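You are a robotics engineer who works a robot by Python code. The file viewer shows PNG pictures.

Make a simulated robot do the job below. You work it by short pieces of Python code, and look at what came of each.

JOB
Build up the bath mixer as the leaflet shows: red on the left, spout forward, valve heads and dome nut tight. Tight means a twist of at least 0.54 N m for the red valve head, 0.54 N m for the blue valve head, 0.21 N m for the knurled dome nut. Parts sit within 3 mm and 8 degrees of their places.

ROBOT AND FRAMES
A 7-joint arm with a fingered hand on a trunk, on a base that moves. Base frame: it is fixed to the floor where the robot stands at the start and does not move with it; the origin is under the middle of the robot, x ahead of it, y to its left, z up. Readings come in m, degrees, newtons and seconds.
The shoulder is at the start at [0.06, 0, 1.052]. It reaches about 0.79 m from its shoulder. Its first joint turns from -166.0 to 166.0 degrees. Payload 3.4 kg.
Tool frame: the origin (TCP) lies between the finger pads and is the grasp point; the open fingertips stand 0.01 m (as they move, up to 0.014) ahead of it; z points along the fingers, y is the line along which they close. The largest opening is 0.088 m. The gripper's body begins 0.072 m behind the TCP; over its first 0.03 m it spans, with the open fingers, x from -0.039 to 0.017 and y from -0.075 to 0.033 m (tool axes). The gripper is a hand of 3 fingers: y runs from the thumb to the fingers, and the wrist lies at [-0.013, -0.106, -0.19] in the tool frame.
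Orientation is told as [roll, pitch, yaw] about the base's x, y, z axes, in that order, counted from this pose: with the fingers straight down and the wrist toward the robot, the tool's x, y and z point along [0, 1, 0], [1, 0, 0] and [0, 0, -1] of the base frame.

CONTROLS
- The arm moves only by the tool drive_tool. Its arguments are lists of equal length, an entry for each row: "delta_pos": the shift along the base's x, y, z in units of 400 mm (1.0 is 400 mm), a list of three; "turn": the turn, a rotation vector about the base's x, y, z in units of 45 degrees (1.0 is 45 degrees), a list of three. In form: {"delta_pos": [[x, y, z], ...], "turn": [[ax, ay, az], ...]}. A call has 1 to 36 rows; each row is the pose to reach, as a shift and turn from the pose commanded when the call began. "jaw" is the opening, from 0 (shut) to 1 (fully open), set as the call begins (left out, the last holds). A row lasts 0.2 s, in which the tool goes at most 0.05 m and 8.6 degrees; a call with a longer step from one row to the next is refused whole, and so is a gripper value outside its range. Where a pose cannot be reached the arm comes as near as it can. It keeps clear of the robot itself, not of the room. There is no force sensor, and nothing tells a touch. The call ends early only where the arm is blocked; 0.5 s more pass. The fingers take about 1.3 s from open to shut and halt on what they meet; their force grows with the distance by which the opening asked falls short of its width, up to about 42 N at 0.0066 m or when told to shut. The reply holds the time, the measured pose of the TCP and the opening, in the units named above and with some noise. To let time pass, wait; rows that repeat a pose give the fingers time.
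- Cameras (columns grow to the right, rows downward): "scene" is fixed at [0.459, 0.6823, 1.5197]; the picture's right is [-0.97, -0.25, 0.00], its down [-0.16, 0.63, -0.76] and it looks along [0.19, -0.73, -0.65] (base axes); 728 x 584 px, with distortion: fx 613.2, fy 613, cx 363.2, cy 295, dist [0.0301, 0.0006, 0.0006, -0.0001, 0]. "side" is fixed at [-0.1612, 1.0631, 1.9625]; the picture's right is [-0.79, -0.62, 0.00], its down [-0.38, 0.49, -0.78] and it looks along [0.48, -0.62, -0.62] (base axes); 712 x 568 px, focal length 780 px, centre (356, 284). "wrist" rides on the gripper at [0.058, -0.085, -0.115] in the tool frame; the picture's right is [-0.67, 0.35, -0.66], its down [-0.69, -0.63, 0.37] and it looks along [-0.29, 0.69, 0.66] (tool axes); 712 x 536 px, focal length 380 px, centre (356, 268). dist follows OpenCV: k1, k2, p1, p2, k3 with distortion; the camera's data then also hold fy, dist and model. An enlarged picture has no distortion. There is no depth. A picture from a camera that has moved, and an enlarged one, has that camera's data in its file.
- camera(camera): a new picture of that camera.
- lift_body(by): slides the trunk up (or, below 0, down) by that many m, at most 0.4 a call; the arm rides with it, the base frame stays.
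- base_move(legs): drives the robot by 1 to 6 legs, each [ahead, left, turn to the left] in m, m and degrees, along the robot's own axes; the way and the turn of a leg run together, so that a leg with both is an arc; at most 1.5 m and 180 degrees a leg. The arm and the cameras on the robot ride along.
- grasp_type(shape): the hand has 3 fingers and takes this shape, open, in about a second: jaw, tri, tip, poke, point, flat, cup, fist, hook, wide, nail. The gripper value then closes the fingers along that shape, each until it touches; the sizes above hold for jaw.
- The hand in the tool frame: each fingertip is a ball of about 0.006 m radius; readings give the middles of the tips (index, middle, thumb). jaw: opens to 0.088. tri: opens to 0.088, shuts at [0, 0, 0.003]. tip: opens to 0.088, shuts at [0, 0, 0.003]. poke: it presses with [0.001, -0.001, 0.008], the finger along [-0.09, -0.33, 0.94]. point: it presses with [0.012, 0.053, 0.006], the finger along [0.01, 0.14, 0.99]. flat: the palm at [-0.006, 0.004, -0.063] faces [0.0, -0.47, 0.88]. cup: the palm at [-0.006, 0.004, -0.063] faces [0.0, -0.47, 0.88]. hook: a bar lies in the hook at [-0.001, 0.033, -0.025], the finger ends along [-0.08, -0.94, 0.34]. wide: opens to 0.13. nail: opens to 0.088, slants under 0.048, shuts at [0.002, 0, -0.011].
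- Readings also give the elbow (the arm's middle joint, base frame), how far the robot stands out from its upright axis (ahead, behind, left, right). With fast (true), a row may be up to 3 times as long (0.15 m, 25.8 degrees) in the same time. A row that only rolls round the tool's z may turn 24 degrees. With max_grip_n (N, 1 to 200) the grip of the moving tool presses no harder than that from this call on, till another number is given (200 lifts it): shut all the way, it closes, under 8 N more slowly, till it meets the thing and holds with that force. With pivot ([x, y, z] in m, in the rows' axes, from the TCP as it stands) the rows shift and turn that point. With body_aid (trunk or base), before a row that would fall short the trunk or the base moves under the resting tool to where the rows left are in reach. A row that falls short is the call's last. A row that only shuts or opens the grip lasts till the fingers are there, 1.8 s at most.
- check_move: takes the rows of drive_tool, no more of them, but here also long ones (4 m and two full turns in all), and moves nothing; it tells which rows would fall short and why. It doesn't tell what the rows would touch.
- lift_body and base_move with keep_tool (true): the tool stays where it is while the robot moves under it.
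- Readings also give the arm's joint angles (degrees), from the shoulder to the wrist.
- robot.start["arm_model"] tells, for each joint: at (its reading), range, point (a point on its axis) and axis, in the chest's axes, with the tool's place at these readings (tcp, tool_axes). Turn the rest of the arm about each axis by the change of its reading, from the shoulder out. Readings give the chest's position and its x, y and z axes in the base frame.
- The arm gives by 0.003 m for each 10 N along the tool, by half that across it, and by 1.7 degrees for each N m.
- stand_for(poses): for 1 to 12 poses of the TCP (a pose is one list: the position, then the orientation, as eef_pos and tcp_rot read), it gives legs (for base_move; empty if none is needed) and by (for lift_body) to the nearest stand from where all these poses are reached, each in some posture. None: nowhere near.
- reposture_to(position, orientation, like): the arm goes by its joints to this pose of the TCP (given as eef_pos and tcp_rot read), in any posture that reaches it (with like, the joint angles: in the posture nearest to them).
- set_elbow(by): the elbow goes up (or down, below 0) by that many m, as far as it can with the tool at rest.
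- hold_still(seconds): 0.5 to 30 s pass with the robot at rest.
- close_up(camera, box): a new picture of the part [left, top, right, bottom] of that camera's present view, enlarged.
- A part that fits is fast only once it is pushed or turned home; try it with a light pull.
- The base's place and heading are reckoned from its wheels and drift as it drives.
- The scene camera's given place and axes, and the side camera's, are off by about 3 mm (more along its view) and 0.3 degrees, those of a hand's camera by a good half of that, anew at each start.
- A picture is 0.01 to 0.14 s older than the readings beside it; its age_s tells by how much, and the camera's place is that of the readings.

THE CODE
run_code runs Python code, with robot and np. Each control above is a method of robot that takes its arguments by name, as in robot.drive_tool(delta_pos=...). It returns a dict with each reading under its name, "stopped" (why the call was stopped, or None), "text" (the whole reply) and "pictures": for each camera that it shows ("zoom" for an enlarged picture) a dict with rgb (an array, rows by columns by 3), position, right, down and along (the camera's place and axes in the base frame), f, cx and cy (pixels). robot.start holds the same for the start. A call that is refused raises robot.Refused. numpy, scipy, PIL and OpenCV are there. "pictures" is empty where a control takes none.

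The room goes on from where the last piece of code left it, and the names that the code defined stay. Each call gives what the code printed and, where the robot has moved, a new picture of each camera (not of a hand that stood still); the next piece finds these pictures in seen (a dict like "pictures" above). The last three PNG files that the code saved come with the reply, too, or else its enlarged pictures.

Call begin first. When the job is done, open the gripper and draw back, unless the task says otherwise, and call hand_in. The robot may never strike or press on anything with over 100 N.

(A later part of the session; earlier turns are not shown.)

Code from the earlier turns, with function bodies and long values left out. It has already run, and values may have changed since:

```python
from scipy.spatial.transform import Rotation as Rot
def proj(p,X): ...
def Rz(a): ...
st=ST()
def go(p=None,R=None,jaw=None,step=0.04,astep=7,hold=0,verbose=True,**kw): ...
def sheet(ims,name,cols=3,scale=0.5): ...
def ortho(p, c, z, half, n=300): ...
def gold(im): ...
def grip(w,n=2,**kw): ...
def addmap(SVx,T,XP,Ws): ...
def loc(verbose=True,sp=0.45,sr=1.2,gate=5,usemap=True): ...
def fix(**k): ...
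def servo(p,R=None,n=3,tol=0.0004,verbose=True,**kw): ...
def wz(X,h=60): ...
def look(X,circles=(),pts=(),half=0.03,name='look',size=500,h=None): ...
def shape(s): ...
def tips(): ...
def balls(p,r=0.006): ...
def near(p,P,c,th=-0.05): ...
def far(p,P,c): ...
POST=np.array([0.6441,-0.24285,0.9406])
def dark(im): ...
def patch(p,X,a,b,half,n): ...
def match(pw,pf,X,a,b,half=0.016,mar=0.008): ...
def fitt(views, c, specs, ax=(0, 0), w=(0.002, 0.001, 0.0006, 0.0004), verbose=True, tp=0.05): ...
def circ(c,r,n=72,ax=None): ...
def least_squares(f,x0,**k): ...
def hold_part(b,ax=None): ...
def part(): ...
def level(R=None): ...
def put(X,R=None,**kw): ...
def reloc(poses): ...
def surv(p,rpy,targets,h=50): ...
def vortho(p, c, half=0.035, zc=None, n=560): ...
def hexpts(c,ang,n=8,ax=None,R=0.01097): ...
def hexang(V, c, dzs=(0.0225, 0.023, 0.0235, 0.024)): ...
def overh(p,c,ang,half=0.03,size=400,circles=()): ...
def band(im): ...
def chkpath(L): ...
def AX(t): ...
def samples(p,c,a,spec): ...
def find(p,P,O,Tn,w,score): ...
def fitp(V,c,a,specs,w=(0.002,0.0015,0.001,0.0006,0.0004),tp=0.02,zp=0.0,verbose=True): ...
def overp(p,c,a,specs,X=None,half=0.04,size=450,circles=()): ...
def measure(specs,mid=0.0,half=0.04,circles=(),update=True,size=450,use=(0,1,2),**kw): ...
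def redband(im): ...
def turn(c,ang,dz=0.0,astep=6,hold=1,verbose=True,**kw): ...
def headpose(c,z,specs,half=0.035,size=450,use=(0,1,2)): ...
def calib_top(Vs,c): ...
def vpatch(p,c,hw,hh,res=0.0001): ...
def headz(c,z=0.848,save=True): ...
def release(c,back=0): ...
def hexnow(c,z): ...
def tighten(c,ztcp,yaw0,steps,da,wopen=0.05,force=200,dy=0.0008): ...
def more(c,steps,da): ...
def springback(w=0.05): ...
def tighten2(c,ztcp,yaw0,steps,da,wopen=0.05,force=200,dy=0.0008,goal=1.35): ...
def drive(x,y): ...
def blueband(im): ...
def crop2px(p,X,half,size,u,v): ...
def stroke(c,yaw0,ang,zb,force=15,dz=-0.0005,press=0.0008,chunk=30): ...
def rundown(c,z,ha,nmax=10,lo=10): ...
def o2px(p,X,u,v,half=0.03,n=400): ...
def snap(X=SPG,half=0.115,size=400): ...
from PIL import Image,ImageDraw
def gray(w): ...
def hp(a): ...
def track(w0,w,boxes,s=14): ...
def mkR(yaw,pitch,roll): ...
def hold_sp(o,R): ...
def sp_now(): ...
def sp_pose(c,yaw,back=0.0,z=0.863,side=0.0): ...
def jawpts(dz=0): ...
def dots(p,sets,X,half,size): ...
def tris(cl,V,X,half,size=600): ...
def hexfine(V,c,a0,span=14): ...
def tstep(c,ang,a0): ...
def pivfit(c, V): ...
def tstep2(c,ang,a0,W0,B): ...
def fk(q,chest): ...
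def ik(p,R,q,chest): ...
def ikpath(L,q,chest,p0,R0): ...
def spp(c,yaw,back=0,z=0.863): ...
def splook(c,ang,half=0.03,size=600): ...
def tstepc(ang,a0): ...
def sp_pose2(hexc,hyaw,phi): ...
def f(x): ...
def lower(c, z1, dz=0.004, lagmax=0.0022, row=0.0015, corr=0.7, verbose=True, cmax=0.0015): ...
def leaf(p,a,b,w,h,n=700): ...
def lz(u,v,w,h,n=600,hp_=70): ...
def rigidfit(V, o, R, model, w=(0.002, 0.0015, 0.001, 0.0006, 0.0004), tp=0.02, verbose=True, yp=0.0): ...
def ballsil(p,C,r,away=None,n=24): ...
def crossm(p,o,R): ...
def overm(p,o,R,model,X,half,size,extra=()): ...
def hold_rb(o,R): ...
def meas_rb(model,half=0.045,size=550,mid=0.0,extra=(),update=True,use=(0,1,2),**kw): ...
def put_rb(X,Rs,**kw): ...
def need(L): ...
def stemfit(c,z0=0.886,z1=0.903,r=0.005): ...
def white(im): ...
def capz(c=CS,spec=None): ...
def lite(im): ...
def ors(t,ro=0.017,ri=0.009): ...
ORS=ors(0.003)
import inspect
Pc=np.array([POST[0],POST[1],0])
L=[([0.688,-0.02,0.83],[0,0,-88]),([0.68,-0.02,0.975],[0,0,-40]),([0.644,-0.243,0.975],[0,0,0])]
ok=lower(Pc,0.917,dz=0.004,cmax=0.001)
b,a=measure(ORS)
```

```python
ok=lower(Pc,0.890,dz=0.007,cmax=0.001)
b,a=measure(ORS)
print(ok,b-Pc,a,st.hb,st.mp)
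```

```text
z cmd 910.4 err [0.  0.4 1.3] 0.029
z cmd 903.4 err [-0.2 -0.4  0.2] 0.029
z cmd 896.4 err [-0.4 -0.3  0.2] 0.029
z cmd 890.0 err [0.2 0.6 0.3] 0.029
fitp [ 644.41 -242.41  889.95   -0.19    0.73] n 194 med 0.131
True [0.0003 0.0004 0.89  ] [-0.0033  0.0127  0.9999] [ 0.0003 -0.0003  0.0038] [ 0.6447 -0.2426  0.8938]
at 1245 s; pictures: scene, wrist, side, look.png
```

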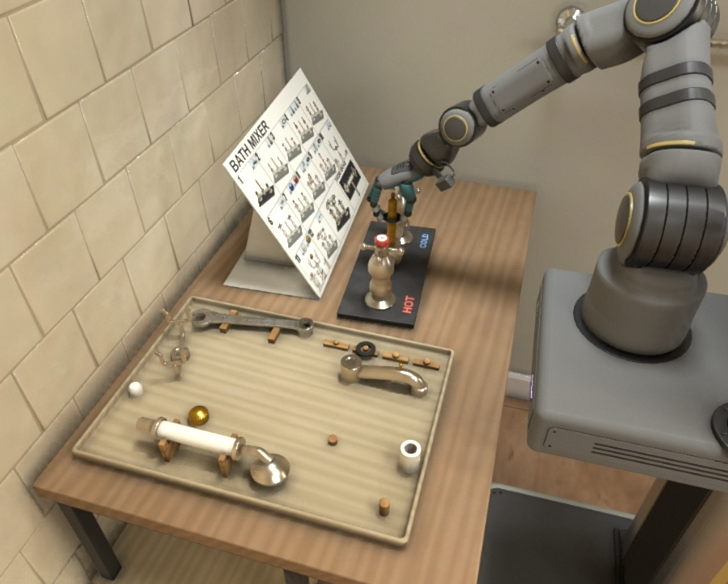

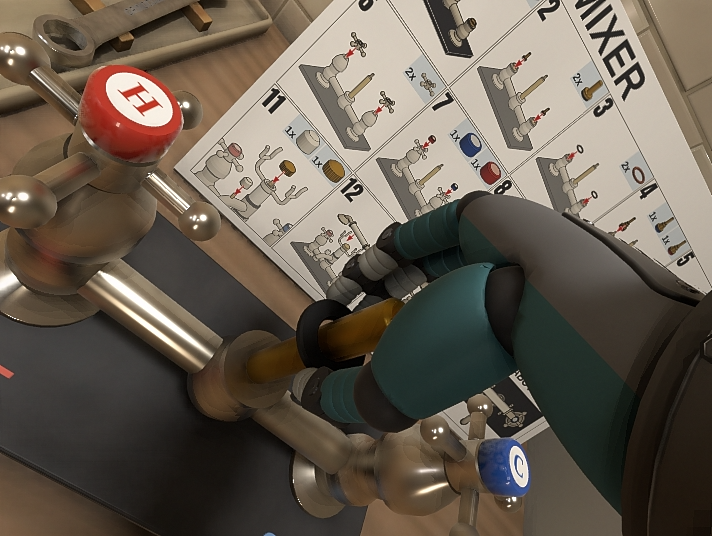

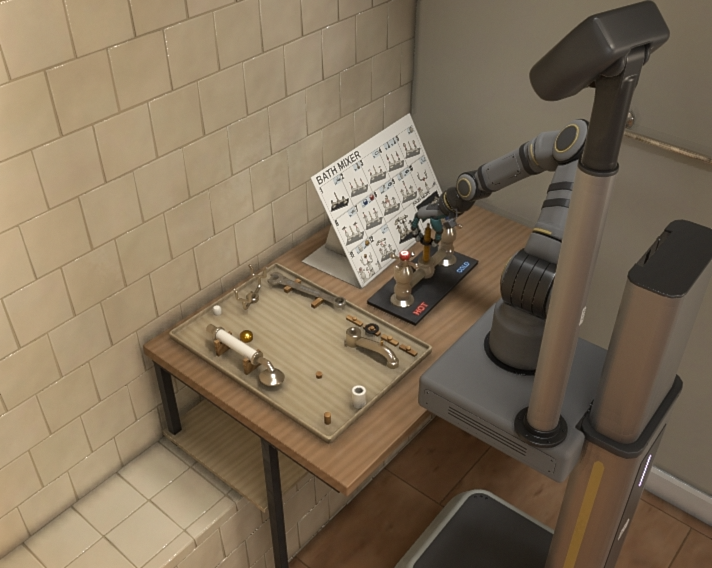

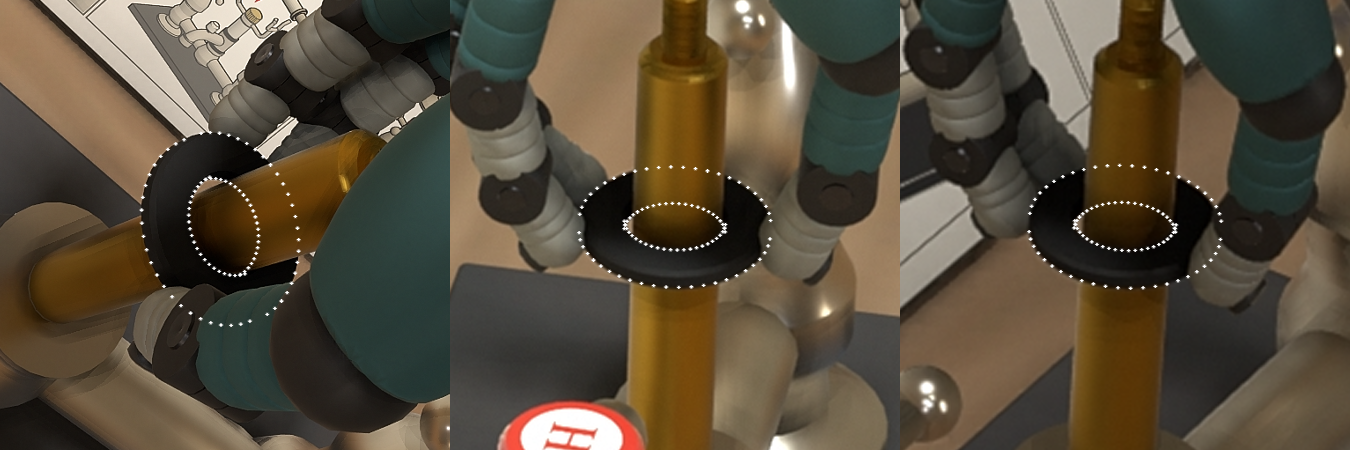

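```python
grip(0.042,n=4)
go(st.p+[0,0,0.085],step=0.015,hold=1)
fix()
X=Pc+[0,0,0.843]
V=look(X,half=0.04,name=None)
b,a=fitp(V,X,np.array([0,0,1.]),ORS[:1]+ORS[1:2])
sheet([overp(p,b,a,ORS,X,0.04,450,()) for p in V],'look',3,1)
print(b-Pc,a)
```

```text
t=1248.9 pos=[ 0.6471 -0.2434  0.9783] rot=[-2.1 -0.8  0. ] open=0.0411 stop=None q=[100.4, 39.3, 70.7, 112.4, -32.0, 23.6, -19.6]
loc n 218 corr [-0.5  0.5 -0.5] p [ 644.6 -243.4  977.8] rpy [-2.09 -0.79 -0.12] err [-0.3 -0.4 -0.7]
fitp [ 641.61 -241.5   843.7    -1.19   -8.18] n 66 med 0.158
[-0.0025  0.0014  0.8437] [-0.0206 -0.1423  0.9896]
at 1249 s; pictures: scene, wrist, side, look.png
```

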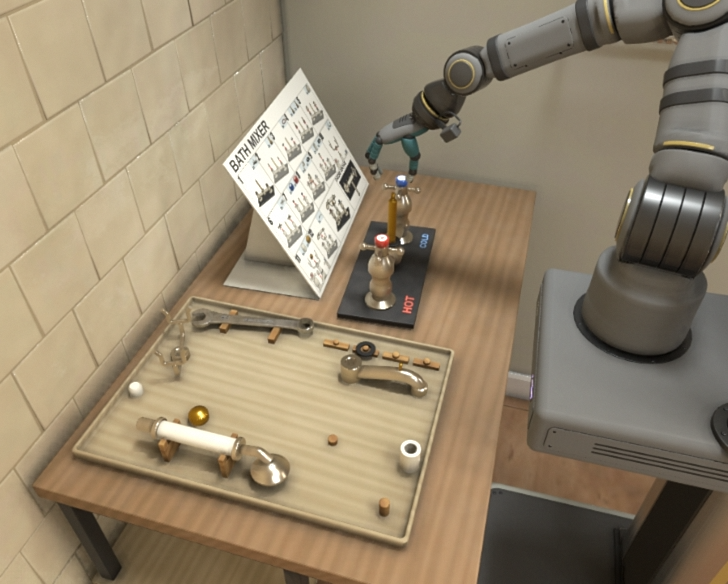

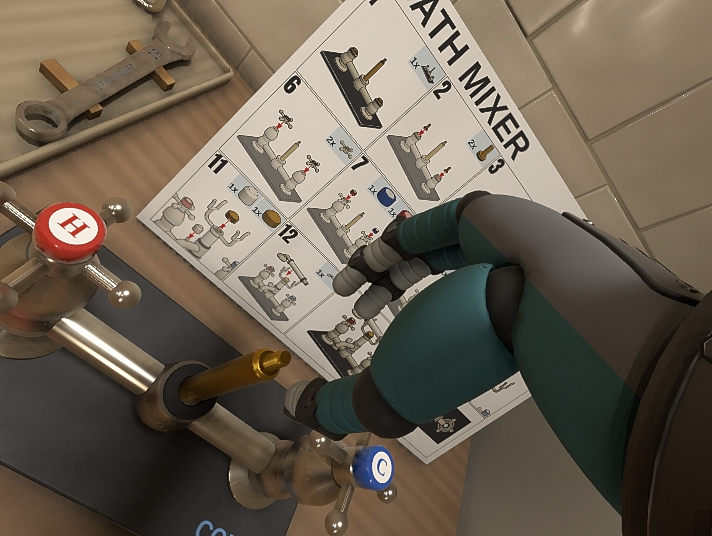

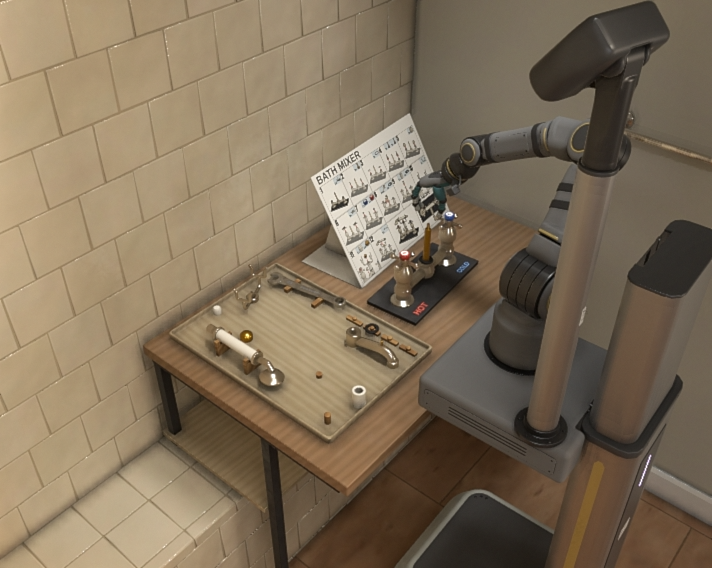

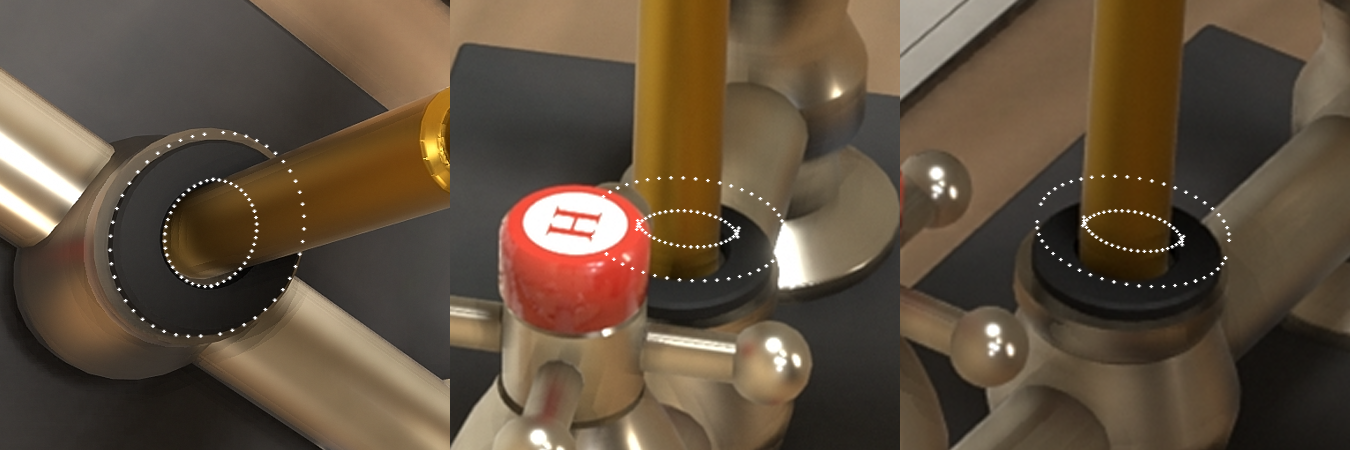

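```python
X=Pc+[0,0,0.837]
b,a=fitp(V,X,np.array([0,0,1.]),ORS[:2])
sheet([overp(p,b,a,ORS,X,0.04,450,()) for p in V],'look',3,1)
print(b-Pc,a)
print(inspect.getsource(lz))
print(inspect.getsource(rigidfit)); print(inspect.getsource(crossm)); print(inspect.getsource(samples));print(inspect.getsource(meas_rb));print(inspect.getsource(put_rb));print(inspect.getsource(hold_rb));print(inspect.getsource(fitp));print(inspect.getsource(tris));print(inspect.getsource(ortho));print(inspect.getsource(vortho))
```

```text
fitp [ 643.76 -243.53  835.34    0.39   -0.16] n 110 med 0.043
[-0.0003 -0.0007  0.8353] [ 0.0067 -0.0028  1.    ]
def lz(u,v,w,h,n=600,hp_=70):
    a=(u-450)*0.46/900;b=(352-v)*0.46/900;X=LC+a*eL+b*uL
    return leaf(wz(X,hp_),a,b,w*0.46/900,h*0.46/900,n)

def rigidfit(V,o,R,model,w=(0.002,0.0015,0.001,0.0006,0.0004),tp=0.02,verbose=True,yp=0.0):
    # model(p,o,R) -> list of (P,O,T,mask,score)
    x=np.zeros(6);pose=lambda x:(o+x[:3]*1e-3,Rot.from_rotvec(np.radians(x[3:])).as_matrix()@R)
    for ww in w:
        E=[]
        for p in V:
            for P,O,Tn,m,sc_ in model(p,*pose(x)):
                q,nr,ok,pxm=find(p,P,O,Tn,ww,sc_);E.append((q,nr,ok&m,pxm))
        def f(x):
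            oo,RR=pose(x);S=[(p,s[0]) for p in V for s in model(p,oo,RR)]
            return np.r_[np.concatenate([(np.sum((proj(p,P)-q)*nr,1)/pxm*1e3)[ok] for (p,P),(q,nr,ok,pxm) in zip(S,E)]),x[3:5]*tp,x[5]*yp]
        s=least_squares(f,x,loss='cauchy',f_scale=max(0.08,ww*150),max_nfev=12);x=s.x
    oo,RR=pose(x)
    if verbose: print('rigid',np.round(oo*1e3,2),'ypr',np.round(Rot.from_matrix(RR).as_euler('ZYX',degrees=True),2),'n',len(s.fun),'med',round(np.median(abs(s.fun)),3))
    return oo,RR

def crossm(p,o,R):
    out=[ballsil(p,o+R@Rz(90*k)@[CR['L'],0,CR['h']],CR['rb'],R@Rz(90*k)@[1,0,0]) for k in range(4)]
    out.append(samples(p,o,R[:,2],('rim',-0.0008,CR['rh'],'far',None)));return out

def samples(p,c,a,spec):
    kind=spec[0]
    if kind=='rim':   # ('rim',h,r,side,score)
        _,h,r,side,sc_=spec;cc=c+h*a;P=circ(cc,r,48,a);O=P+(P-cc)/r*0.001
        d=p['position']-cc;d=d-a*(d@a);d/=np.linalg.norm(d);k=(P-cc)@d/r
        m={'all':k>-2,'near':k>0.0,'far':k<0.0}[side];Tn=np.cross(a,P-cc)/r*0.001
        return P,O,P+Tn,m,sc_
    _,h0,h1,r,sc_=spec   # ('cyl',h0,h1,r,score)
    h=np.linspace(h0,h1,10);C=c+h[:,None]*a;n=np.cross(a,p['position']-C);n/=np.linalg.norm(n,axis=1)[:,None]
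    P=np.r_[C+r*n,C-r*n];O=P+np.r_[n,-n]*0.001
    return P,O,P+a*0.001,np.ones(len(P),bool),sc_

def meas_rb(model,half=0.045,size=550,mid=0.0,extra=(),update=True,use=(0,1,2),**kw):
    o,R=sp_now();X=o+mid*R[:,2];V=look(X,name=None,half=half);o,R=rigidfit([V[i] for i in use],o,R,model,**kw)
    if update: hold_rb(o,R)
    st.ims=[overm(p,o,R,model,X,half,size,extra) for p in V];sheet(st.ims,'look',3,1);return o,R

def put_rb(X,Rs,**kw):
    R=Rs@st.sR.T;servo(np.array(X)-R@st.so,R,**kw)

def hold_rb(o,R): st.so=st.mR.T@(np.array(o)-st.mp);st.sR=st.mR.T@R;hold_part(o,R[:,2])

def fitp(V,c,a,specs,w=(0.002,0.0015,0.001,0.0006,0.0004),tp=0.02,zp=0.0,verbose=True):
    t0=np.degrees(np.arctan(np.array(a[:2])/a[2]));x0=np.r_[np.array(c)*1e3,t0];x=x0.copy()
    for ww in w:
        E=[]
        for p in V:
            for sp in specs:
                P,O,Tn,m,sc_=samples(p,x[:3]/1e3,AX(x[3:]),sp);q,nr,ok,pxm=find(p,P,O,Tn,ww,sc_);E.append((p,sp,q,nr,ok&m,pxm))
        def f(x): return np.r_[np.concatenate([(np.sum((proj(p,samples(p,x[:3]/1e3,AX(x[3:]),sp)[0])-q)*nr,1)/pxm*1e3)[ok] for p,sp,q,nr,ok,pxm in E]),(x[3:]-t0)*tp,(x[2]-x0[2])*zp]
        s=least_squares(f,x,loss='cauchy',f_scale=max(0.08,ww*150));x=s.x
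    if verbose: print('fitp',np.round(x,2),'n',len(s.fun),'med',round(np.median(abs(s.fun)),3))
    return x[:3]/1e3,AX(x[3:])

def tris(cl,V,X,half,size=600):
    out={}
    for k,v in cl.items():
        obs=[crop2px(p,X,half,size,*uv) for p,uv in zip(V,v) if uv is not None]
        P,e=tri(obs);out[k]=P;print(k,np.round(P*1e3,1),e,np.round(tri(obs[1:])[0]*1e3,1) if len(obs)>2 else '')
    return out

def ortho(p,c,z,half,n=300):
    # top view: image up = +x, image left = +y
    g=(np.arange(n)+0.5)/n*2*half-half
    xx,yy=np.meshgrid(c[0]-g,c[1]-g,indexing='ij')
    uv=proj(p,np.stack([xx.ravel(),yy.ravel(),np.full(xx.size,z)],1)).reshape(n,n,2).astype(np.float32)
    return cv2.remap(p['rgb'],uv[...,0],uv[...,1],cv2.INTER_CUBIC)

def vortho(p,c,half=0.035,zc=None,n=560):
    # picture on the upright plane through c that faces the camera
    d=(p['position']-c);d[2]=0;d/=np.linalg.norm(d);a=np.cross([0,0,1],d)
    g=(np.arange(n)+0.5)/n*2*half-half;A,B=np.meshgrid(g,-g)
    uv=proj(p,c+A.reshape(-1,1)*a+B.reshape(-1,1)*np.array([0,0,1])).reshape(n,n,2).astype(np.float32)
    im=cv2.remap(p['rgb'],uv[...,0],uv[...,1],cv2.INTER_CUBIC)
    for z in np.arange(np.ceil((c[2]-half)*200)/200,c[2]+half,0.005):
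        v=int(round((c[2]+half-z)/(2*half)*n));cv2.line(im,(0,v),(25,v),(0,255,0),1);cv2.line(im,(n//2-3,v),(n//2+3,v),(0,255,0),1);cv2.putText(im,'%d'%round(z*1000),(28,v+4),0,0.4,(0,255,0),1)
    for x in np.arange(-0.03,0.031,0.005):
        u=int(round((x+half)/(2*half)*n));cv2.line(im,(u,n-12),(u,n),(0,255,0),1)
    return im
at 1249 s; pictures: look.png
```

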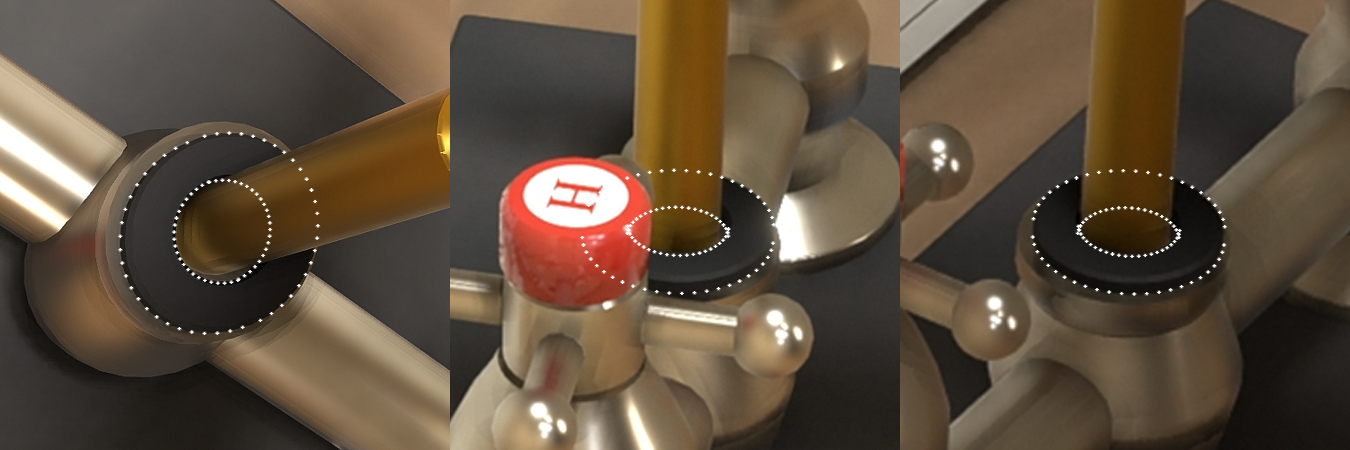

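```python
L=[([0.64,-0.24,1.0],[0,0,0]),([0.62,-0.24,1.01],[0,0,-40])]
need(L)
go(*L[0]);go(*L[1],hold=1);fix()
full=lz(450,352,450,352,900,hp_=260)
Image.fromarray(full).save('full.png')
```

```text
t=1249.6 pos=[ 0.6432 -0.2397  1.0009] rot=[ 0.2 -0.2 -0.1] open=0.0411 stop=None q=[104.0, 39.4, 75.8, 110.8, -28.7, 29.2, -21.0]
t=1252.2 pos=[ 0.6217 -0.2404  1.013 ] rot=[  0.4   0.  -40. ] open=0.0411 stop=None q=[83.6, 7.6, 51.5, 121.7, -29.5, 18.7, 30.8]
loc n 251 corr [ 0.6  0.2 -1.1] p [ 620.3 -239.9 1011.6] rpy [  0.32   0.1  -40.12] err [0.3 0.1 1.6]
at 1252 s; pictures: scene, wrist, side, full.png
```

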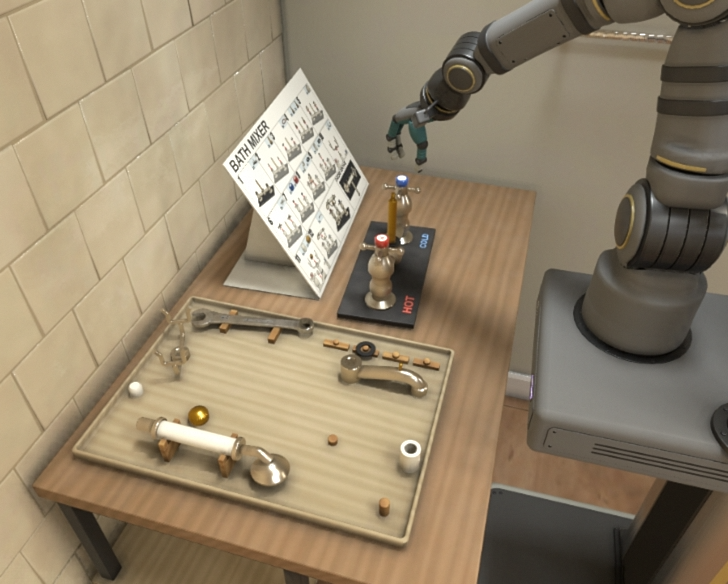

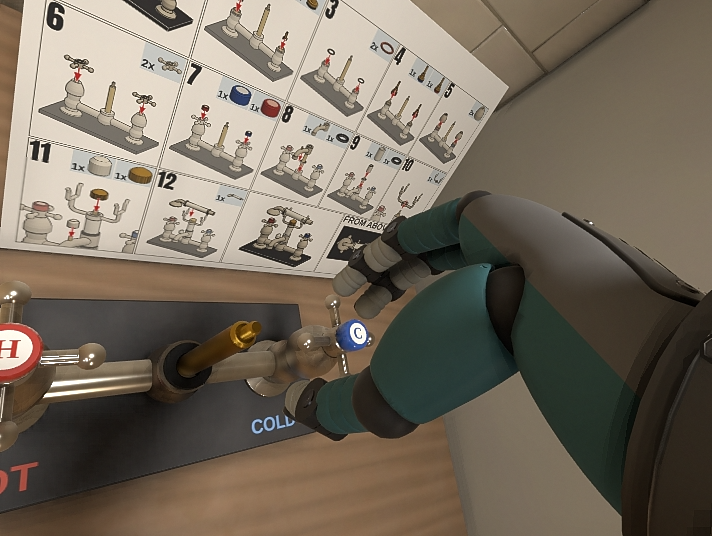

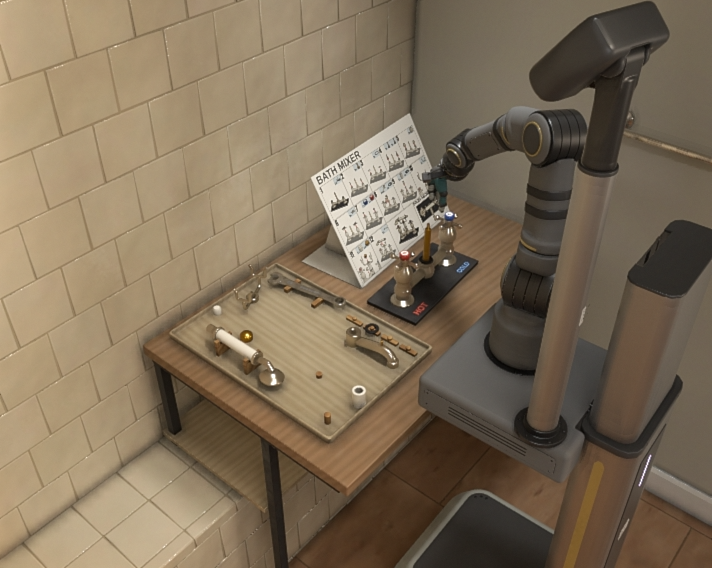

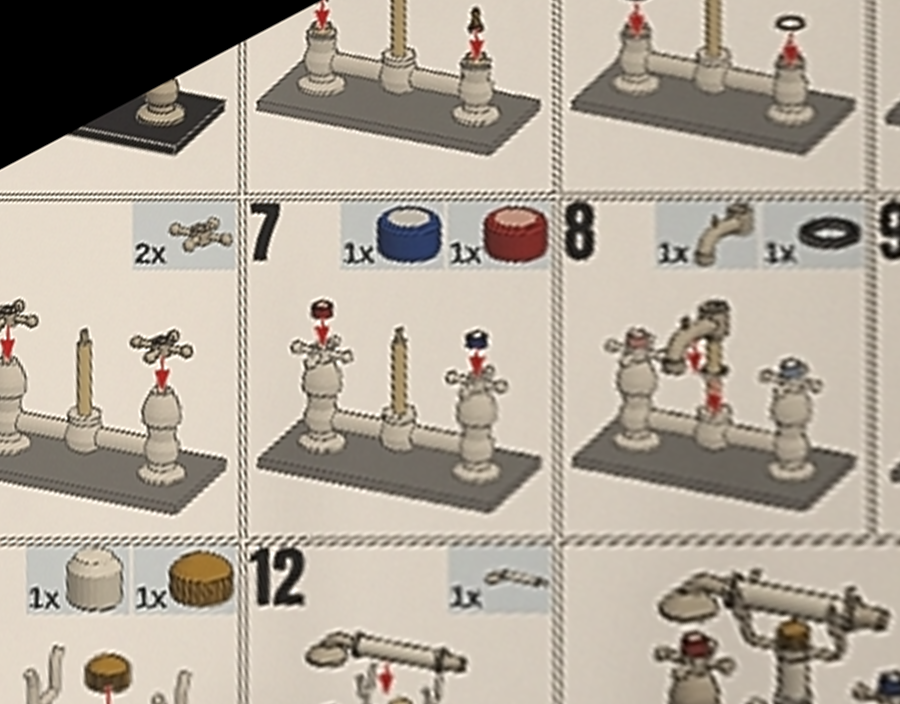

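```python
ims=[lz(u,v,165,175,500,hp_=h) for u,v,h in [(582,360,55),(740,360,48),(897,360,45),(268,532,85),(425,532,65),(600,532,65)]]
sheet(ims,'pan',3,1)
```

```text
at 1252 s; pictures: pan.png
```

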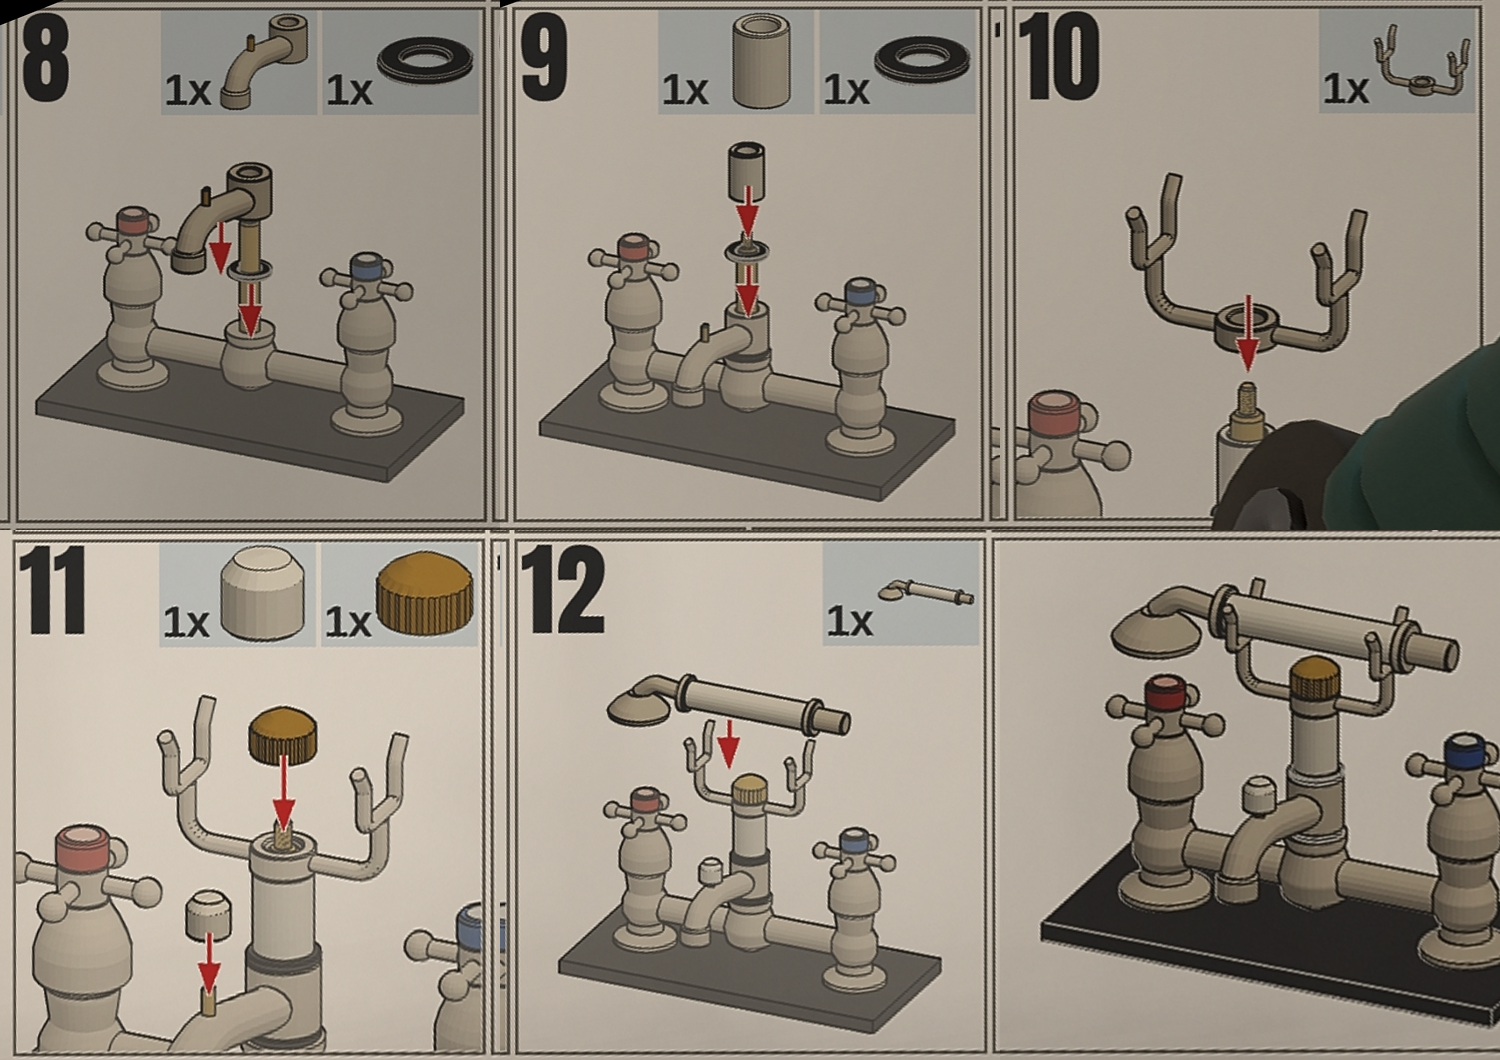

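```python
L=[([0.64,-0.05,1.0],[0,0,-50]),([0.63,0.02,0.92],[0,0,-88]),([0.615,0.039,0.86],[0,0,-88])]
need(L)
for l in L: go(*l,step=0.03)
go(hold=1);fix()
X=np.array([0.595,0.042,0.79])
V=look(X,half=0.08,size=600,name='sp')
```

```text
t=1254.0 pos=[ 0.6411 -0.0504  1.0007] rot=[ -0.2  -0.7 -49.9] open=0.0411 stop=None q=[58.9, 2.5, 64.1, 128.8, -55.2, 40.3, 95.0]
t=1255.7 pos=[0.6308 0.0194 0.9217] rot=[ -0.2  -0.7 -87.8] open=0.0411 stop=None q=[25.7, 38.4, 53.0, 113.4, -65.5, 79.9, 148.7]
t=1256.8 pos=[0.6162 0.0374 0.8605] rot=[ -0.2  -0.7 -87.7] open=0.0411 stop=None q=[18.0, 46.6, 46.7, 114.4, -70.6, 76.5, 158.6]
t=1257.3 pos=[0.6164 0.0373 0.8607] rot=[ -0.2  -0.6 -87.7] open=0.0411 stop=None q=[18.1, 46.5, 46.7, 114.4, -70.6, 76.4, 158.5]
loc n 8 corr [ 0.1  0.6 -0.9] p [615.3  37.6 860. ] rpy [ -0.21  -0.43 -87.6 ] err [ 0.3 -1.4 -0. ]
at 1257 s; pictures: scene, wrist, side, sp.png
```

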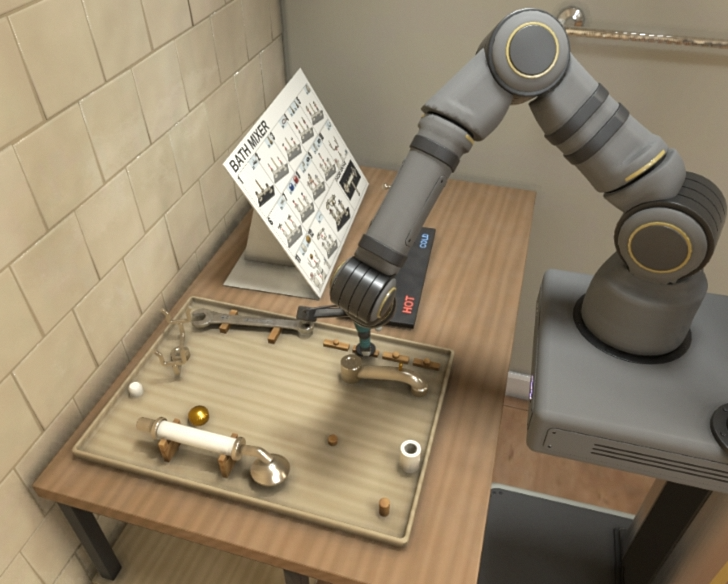

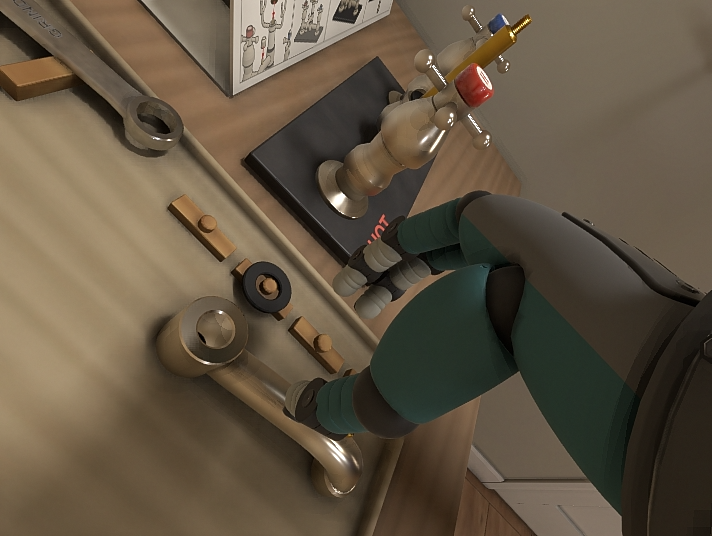

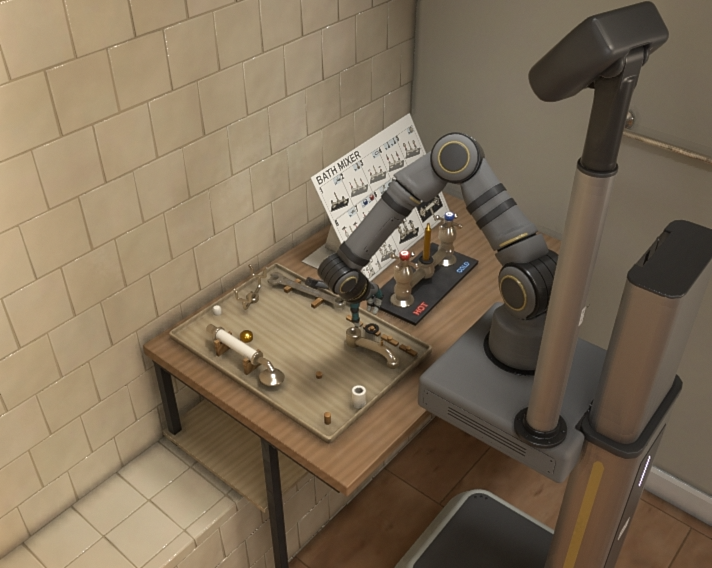

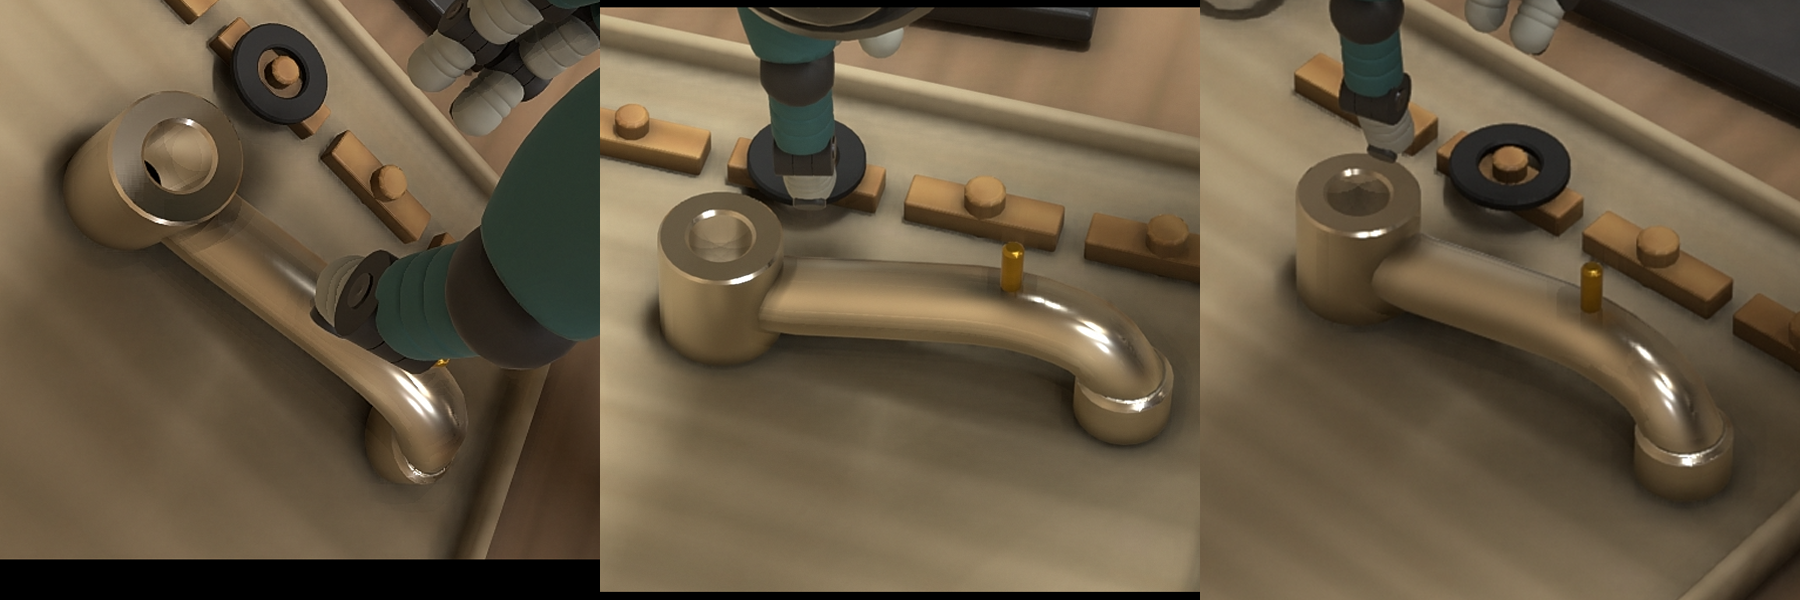

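```python
L=[([0.57,0.02,0.88],[0,0,-70])]
need(L)
go(*L[0],step=0.03,hold=1);fix()
X=np.array([0.59,0.042,0.785])
V=look(X,half=0.08,size=600,name='sp')
SPV=V
HUB=[('rim',-0.0008,0.016,'far',None),('rim',0,0.0094,'all',None),('cyl',-0.03,-0.004,0.016,None)]
b,a=fitp(V,np.array([0.6453,0.0391,0.799]),np.array([0,0,1.]),HUB,tp=0.1)
sheet([overp(p,b,a,HUB,b-[0,0,0.012],0.03,500,()) for p in V],'hub',3,1)
```

```text
t=1258.5 pos=[0.572  0.0208 0.8798] rot=[  0.2   0.3 -70.2] open=0.0411 stop=None q=[28.6, 31.9, 53.7, 135.2, -77.3, 64.6, 153.1]
loc n 24 corr [-0.5  0.7 -1.2] p [570.5  20.8 879.2] rpy [  0.13   0.5  -70.15] err [ 0.5  0.8 -0.8]
fitp [646.13  37.84 797.55  -2.18   1.61] n 276 med 0.145
at 1259 s; pictures: scene, wrist, side, sp.png, hub.png
```

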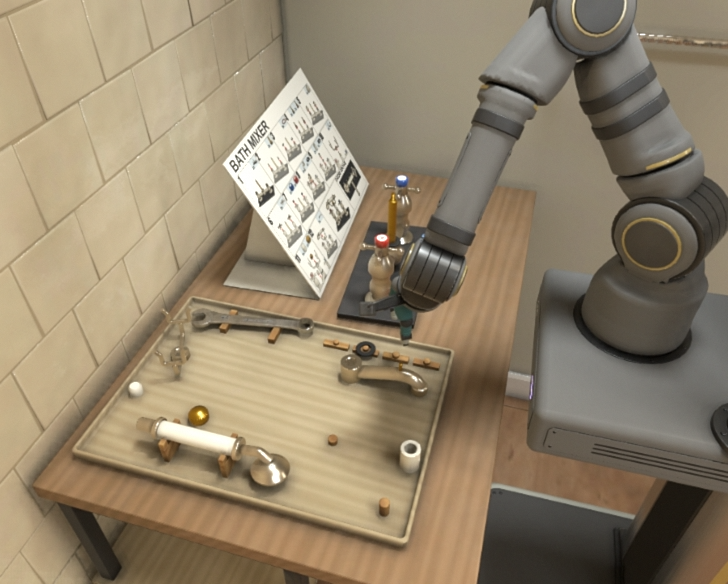

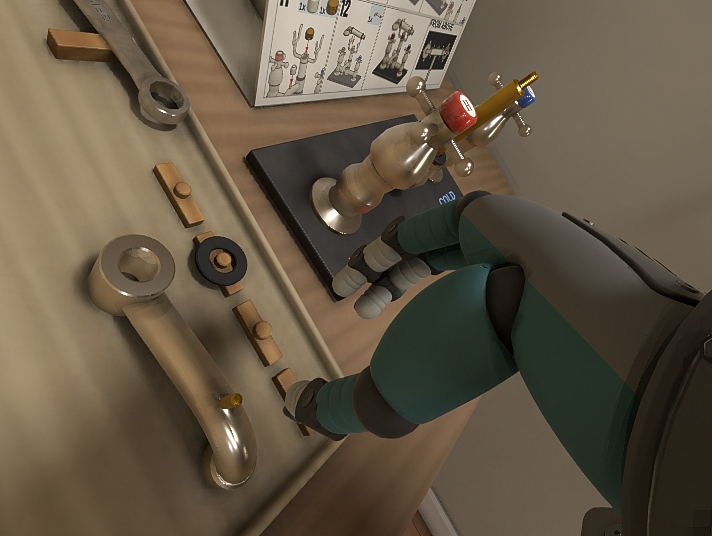

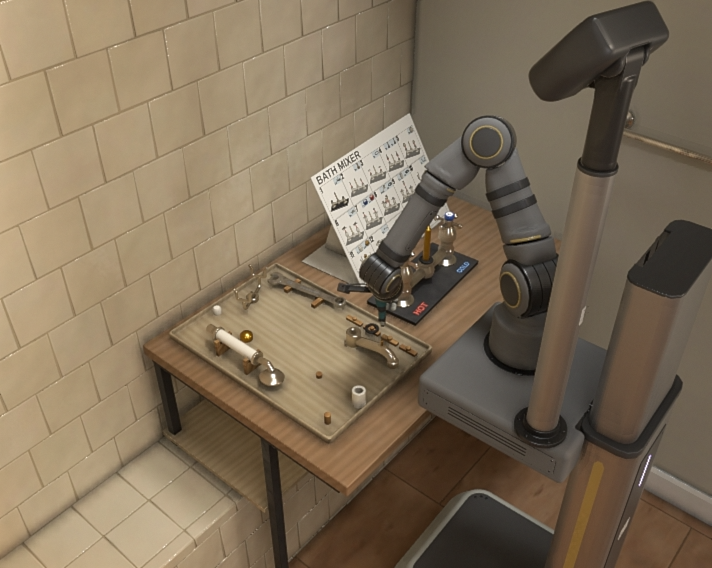

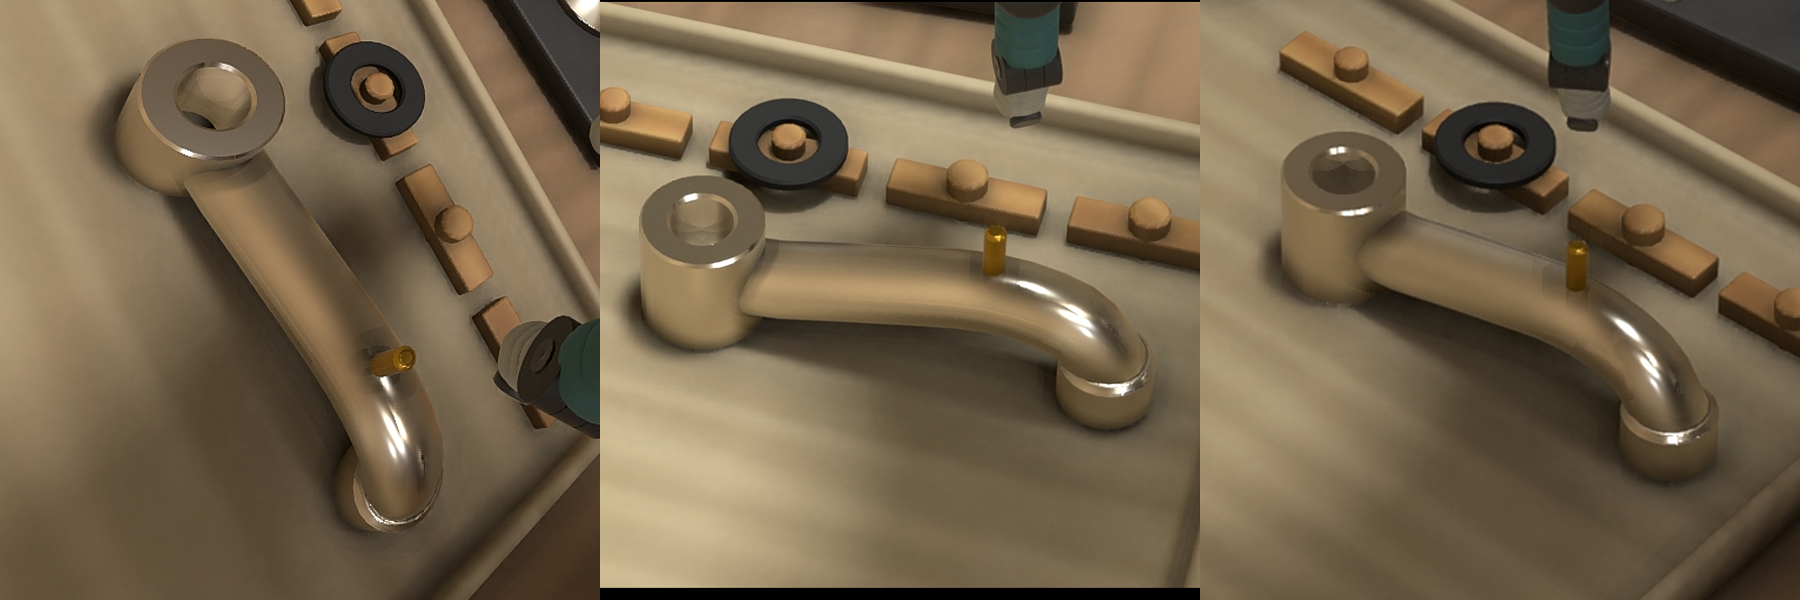

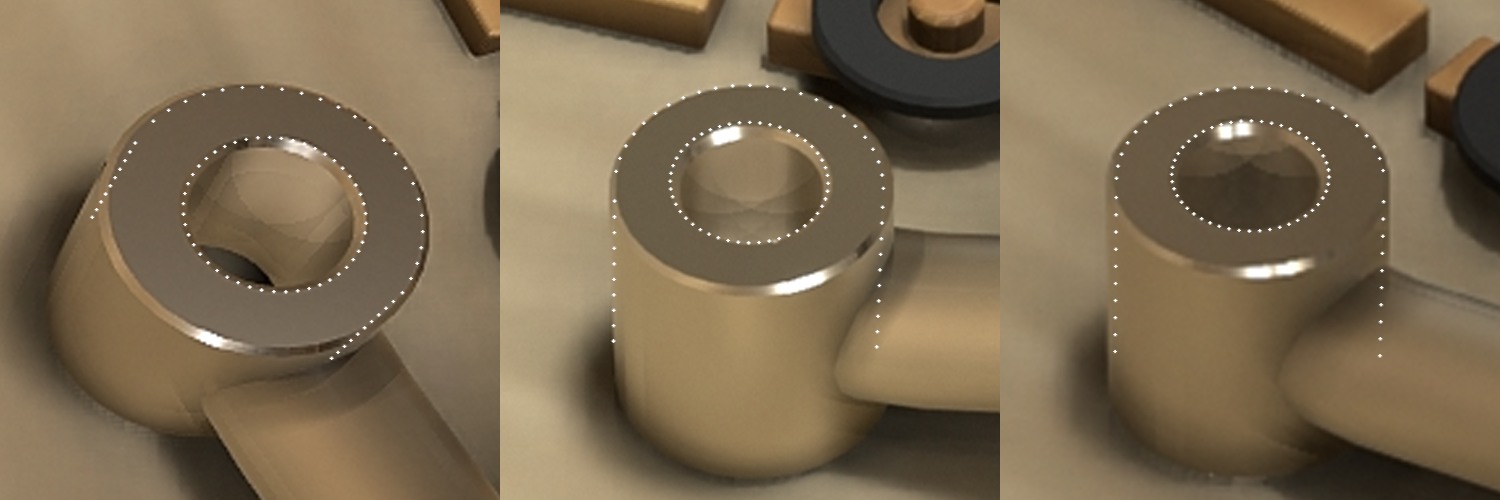

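```python
T=tris({'pintop':[(405,359),(396,231),(378,246)],'pinbase':[(380,364),(394,270),(377,285)],'hubtop':[(213,97),(103,218),(143,170)]},V,X,0.08,600)
```

```text
pintop [565.6  40.9 817.4] [0.0001, 0.0001, 0.0001] [565.4  41.3 817.9]
pinbase [565.8  40.4 802.6] [0.0002, 0.0006, 0.0004] [565.2  41.8 804. ]
hubtop [645.4  39.3 799.1] [0.0005, 0.0003, 0.0001] [644.9  39.7 799.6]
at 1259 s; pictures: none, as the robot has not moved
```

```python
SP=dict(rh=17.0,rb=9.4,tz0=-17.0,sl=0.15,rt=11.0,pd=80.0,pz=18.5,nd=114.0,rn=13.0)
def spm(p,o,R,S=None):
    S=S or SP;a=R[:,2];e=R[:,0]
    out=[samples(p,o,a,('rim',-0.0008,S['rh']*1e-3,'far',None)),samples(p,o,a,('rim',0,S['rb']*1e-3,'all',None))]
    P,O,Tn,m,sc=samples(p,o,a,('cyl',-0.03,-0.004,S['rh']*1e-3,None));m=m&(((P-o)@e)<0.008);out.append((P,O,Tn,m,sc))
    t=e+S['sl']*a;t=t/np.linalg.norm(t)
    out.append(samples(p,o+S['tz0']*1e-3*a,t,('cyl',0.024,0.045,S['rt']*1e-3,None)))
    out.append(samples(p,o+S['tz0']*1e-3*a,t,('cyl',0.047,0.066,S['rt']*1e-3,None)))
    out.append(samples(p,o+S['pd']*1e-3*e,a,('cyl',S['pz']*1e-3-0.009,S['pz']*1e-3-0.002,0.003,gold)))
    out.append(samples(p,o+S['nd']*1e-3*e,a,('cyl',-0.031,-0.021,S['rn']*1e-3,None)))
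    return out
def shapefit(V,o,R,model,S,keys,w=(0.002,0.0015,0.001,0.0006,0.0004),tp=0.05,sc={}):
    x=np.r_[np.zeros(6),[S[k] for k in keys]]
    def pose(x):
        S2=dict(S);S2.update(zip(keys,x[6:]));return o+x[:3]*1e-3,Rot.from_rotvec(np.radians(x[3:6])).as_matrix()@R,S2
    for ww in w:
        E=[]
        for p in V:
            for P,O,Tn,m,sc_ in model(p,*pose(x)):
                q,nr,ok,pxm=find(p,P,O,Tn,ww,sc_);E.append((q,nr,ok&m,pxm))
        def f(x):
            Sx=[(p,s[0]) for p in V for s in model(p,*pose(x))]
            return np.r_[np.concatenate([(np.sum((proj(p,P)-q)*nr,1)/pxm*1e3)[ok] for (p,P),(q,nr,ok,pxm) in zip(Sx,E)]),x[3:5]*tp]
        s=least_squares(f,x,loss='cauchy',f_scale=max(0.08,ww*150),max_nfev=15);x=s.x
    oo,RR,S2=pose(x);print(np.round(oo*1e3,2),np.round(Rot.from_matrix(RR).as_euler('ZYX',degrees=True),2),{k:round(v,3) for k,v in S2.items()},np.median(abs(s.fun)))
    return oo,RR,S2
o0=np.array([0.6454,0.0393,0.799]);R0=Rz(178.8)
o,R,S2=shapefit(V,o0,R0,spm,SP,['rh','rb','tz0','sl','rt','pd','nd','rn'],w=(0.003,0.002,0.0015,0.001,0.0006,0.0004))
SP=S2
sheet([overm(p,o,R,spm,X,0.08,600) for p in V],'sp',3,1)
```

```text
[645.79  38.53 797.11] [178.62  -0.14   1.56] {'rh': np.float64(17.247), 'rb': np.float64(8.529), 'tz0': np.float64(-22.168), 'sl': np.float64(0.244), 'rt': np.float64(10.576), 'pd': np.float64(80.038), 'pz': 18.5, 'nd': np.float64(110.212), 'rn': np.float64(11.304)} 0.09377501627212469
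at 1259 s; pictures: sp.png
```

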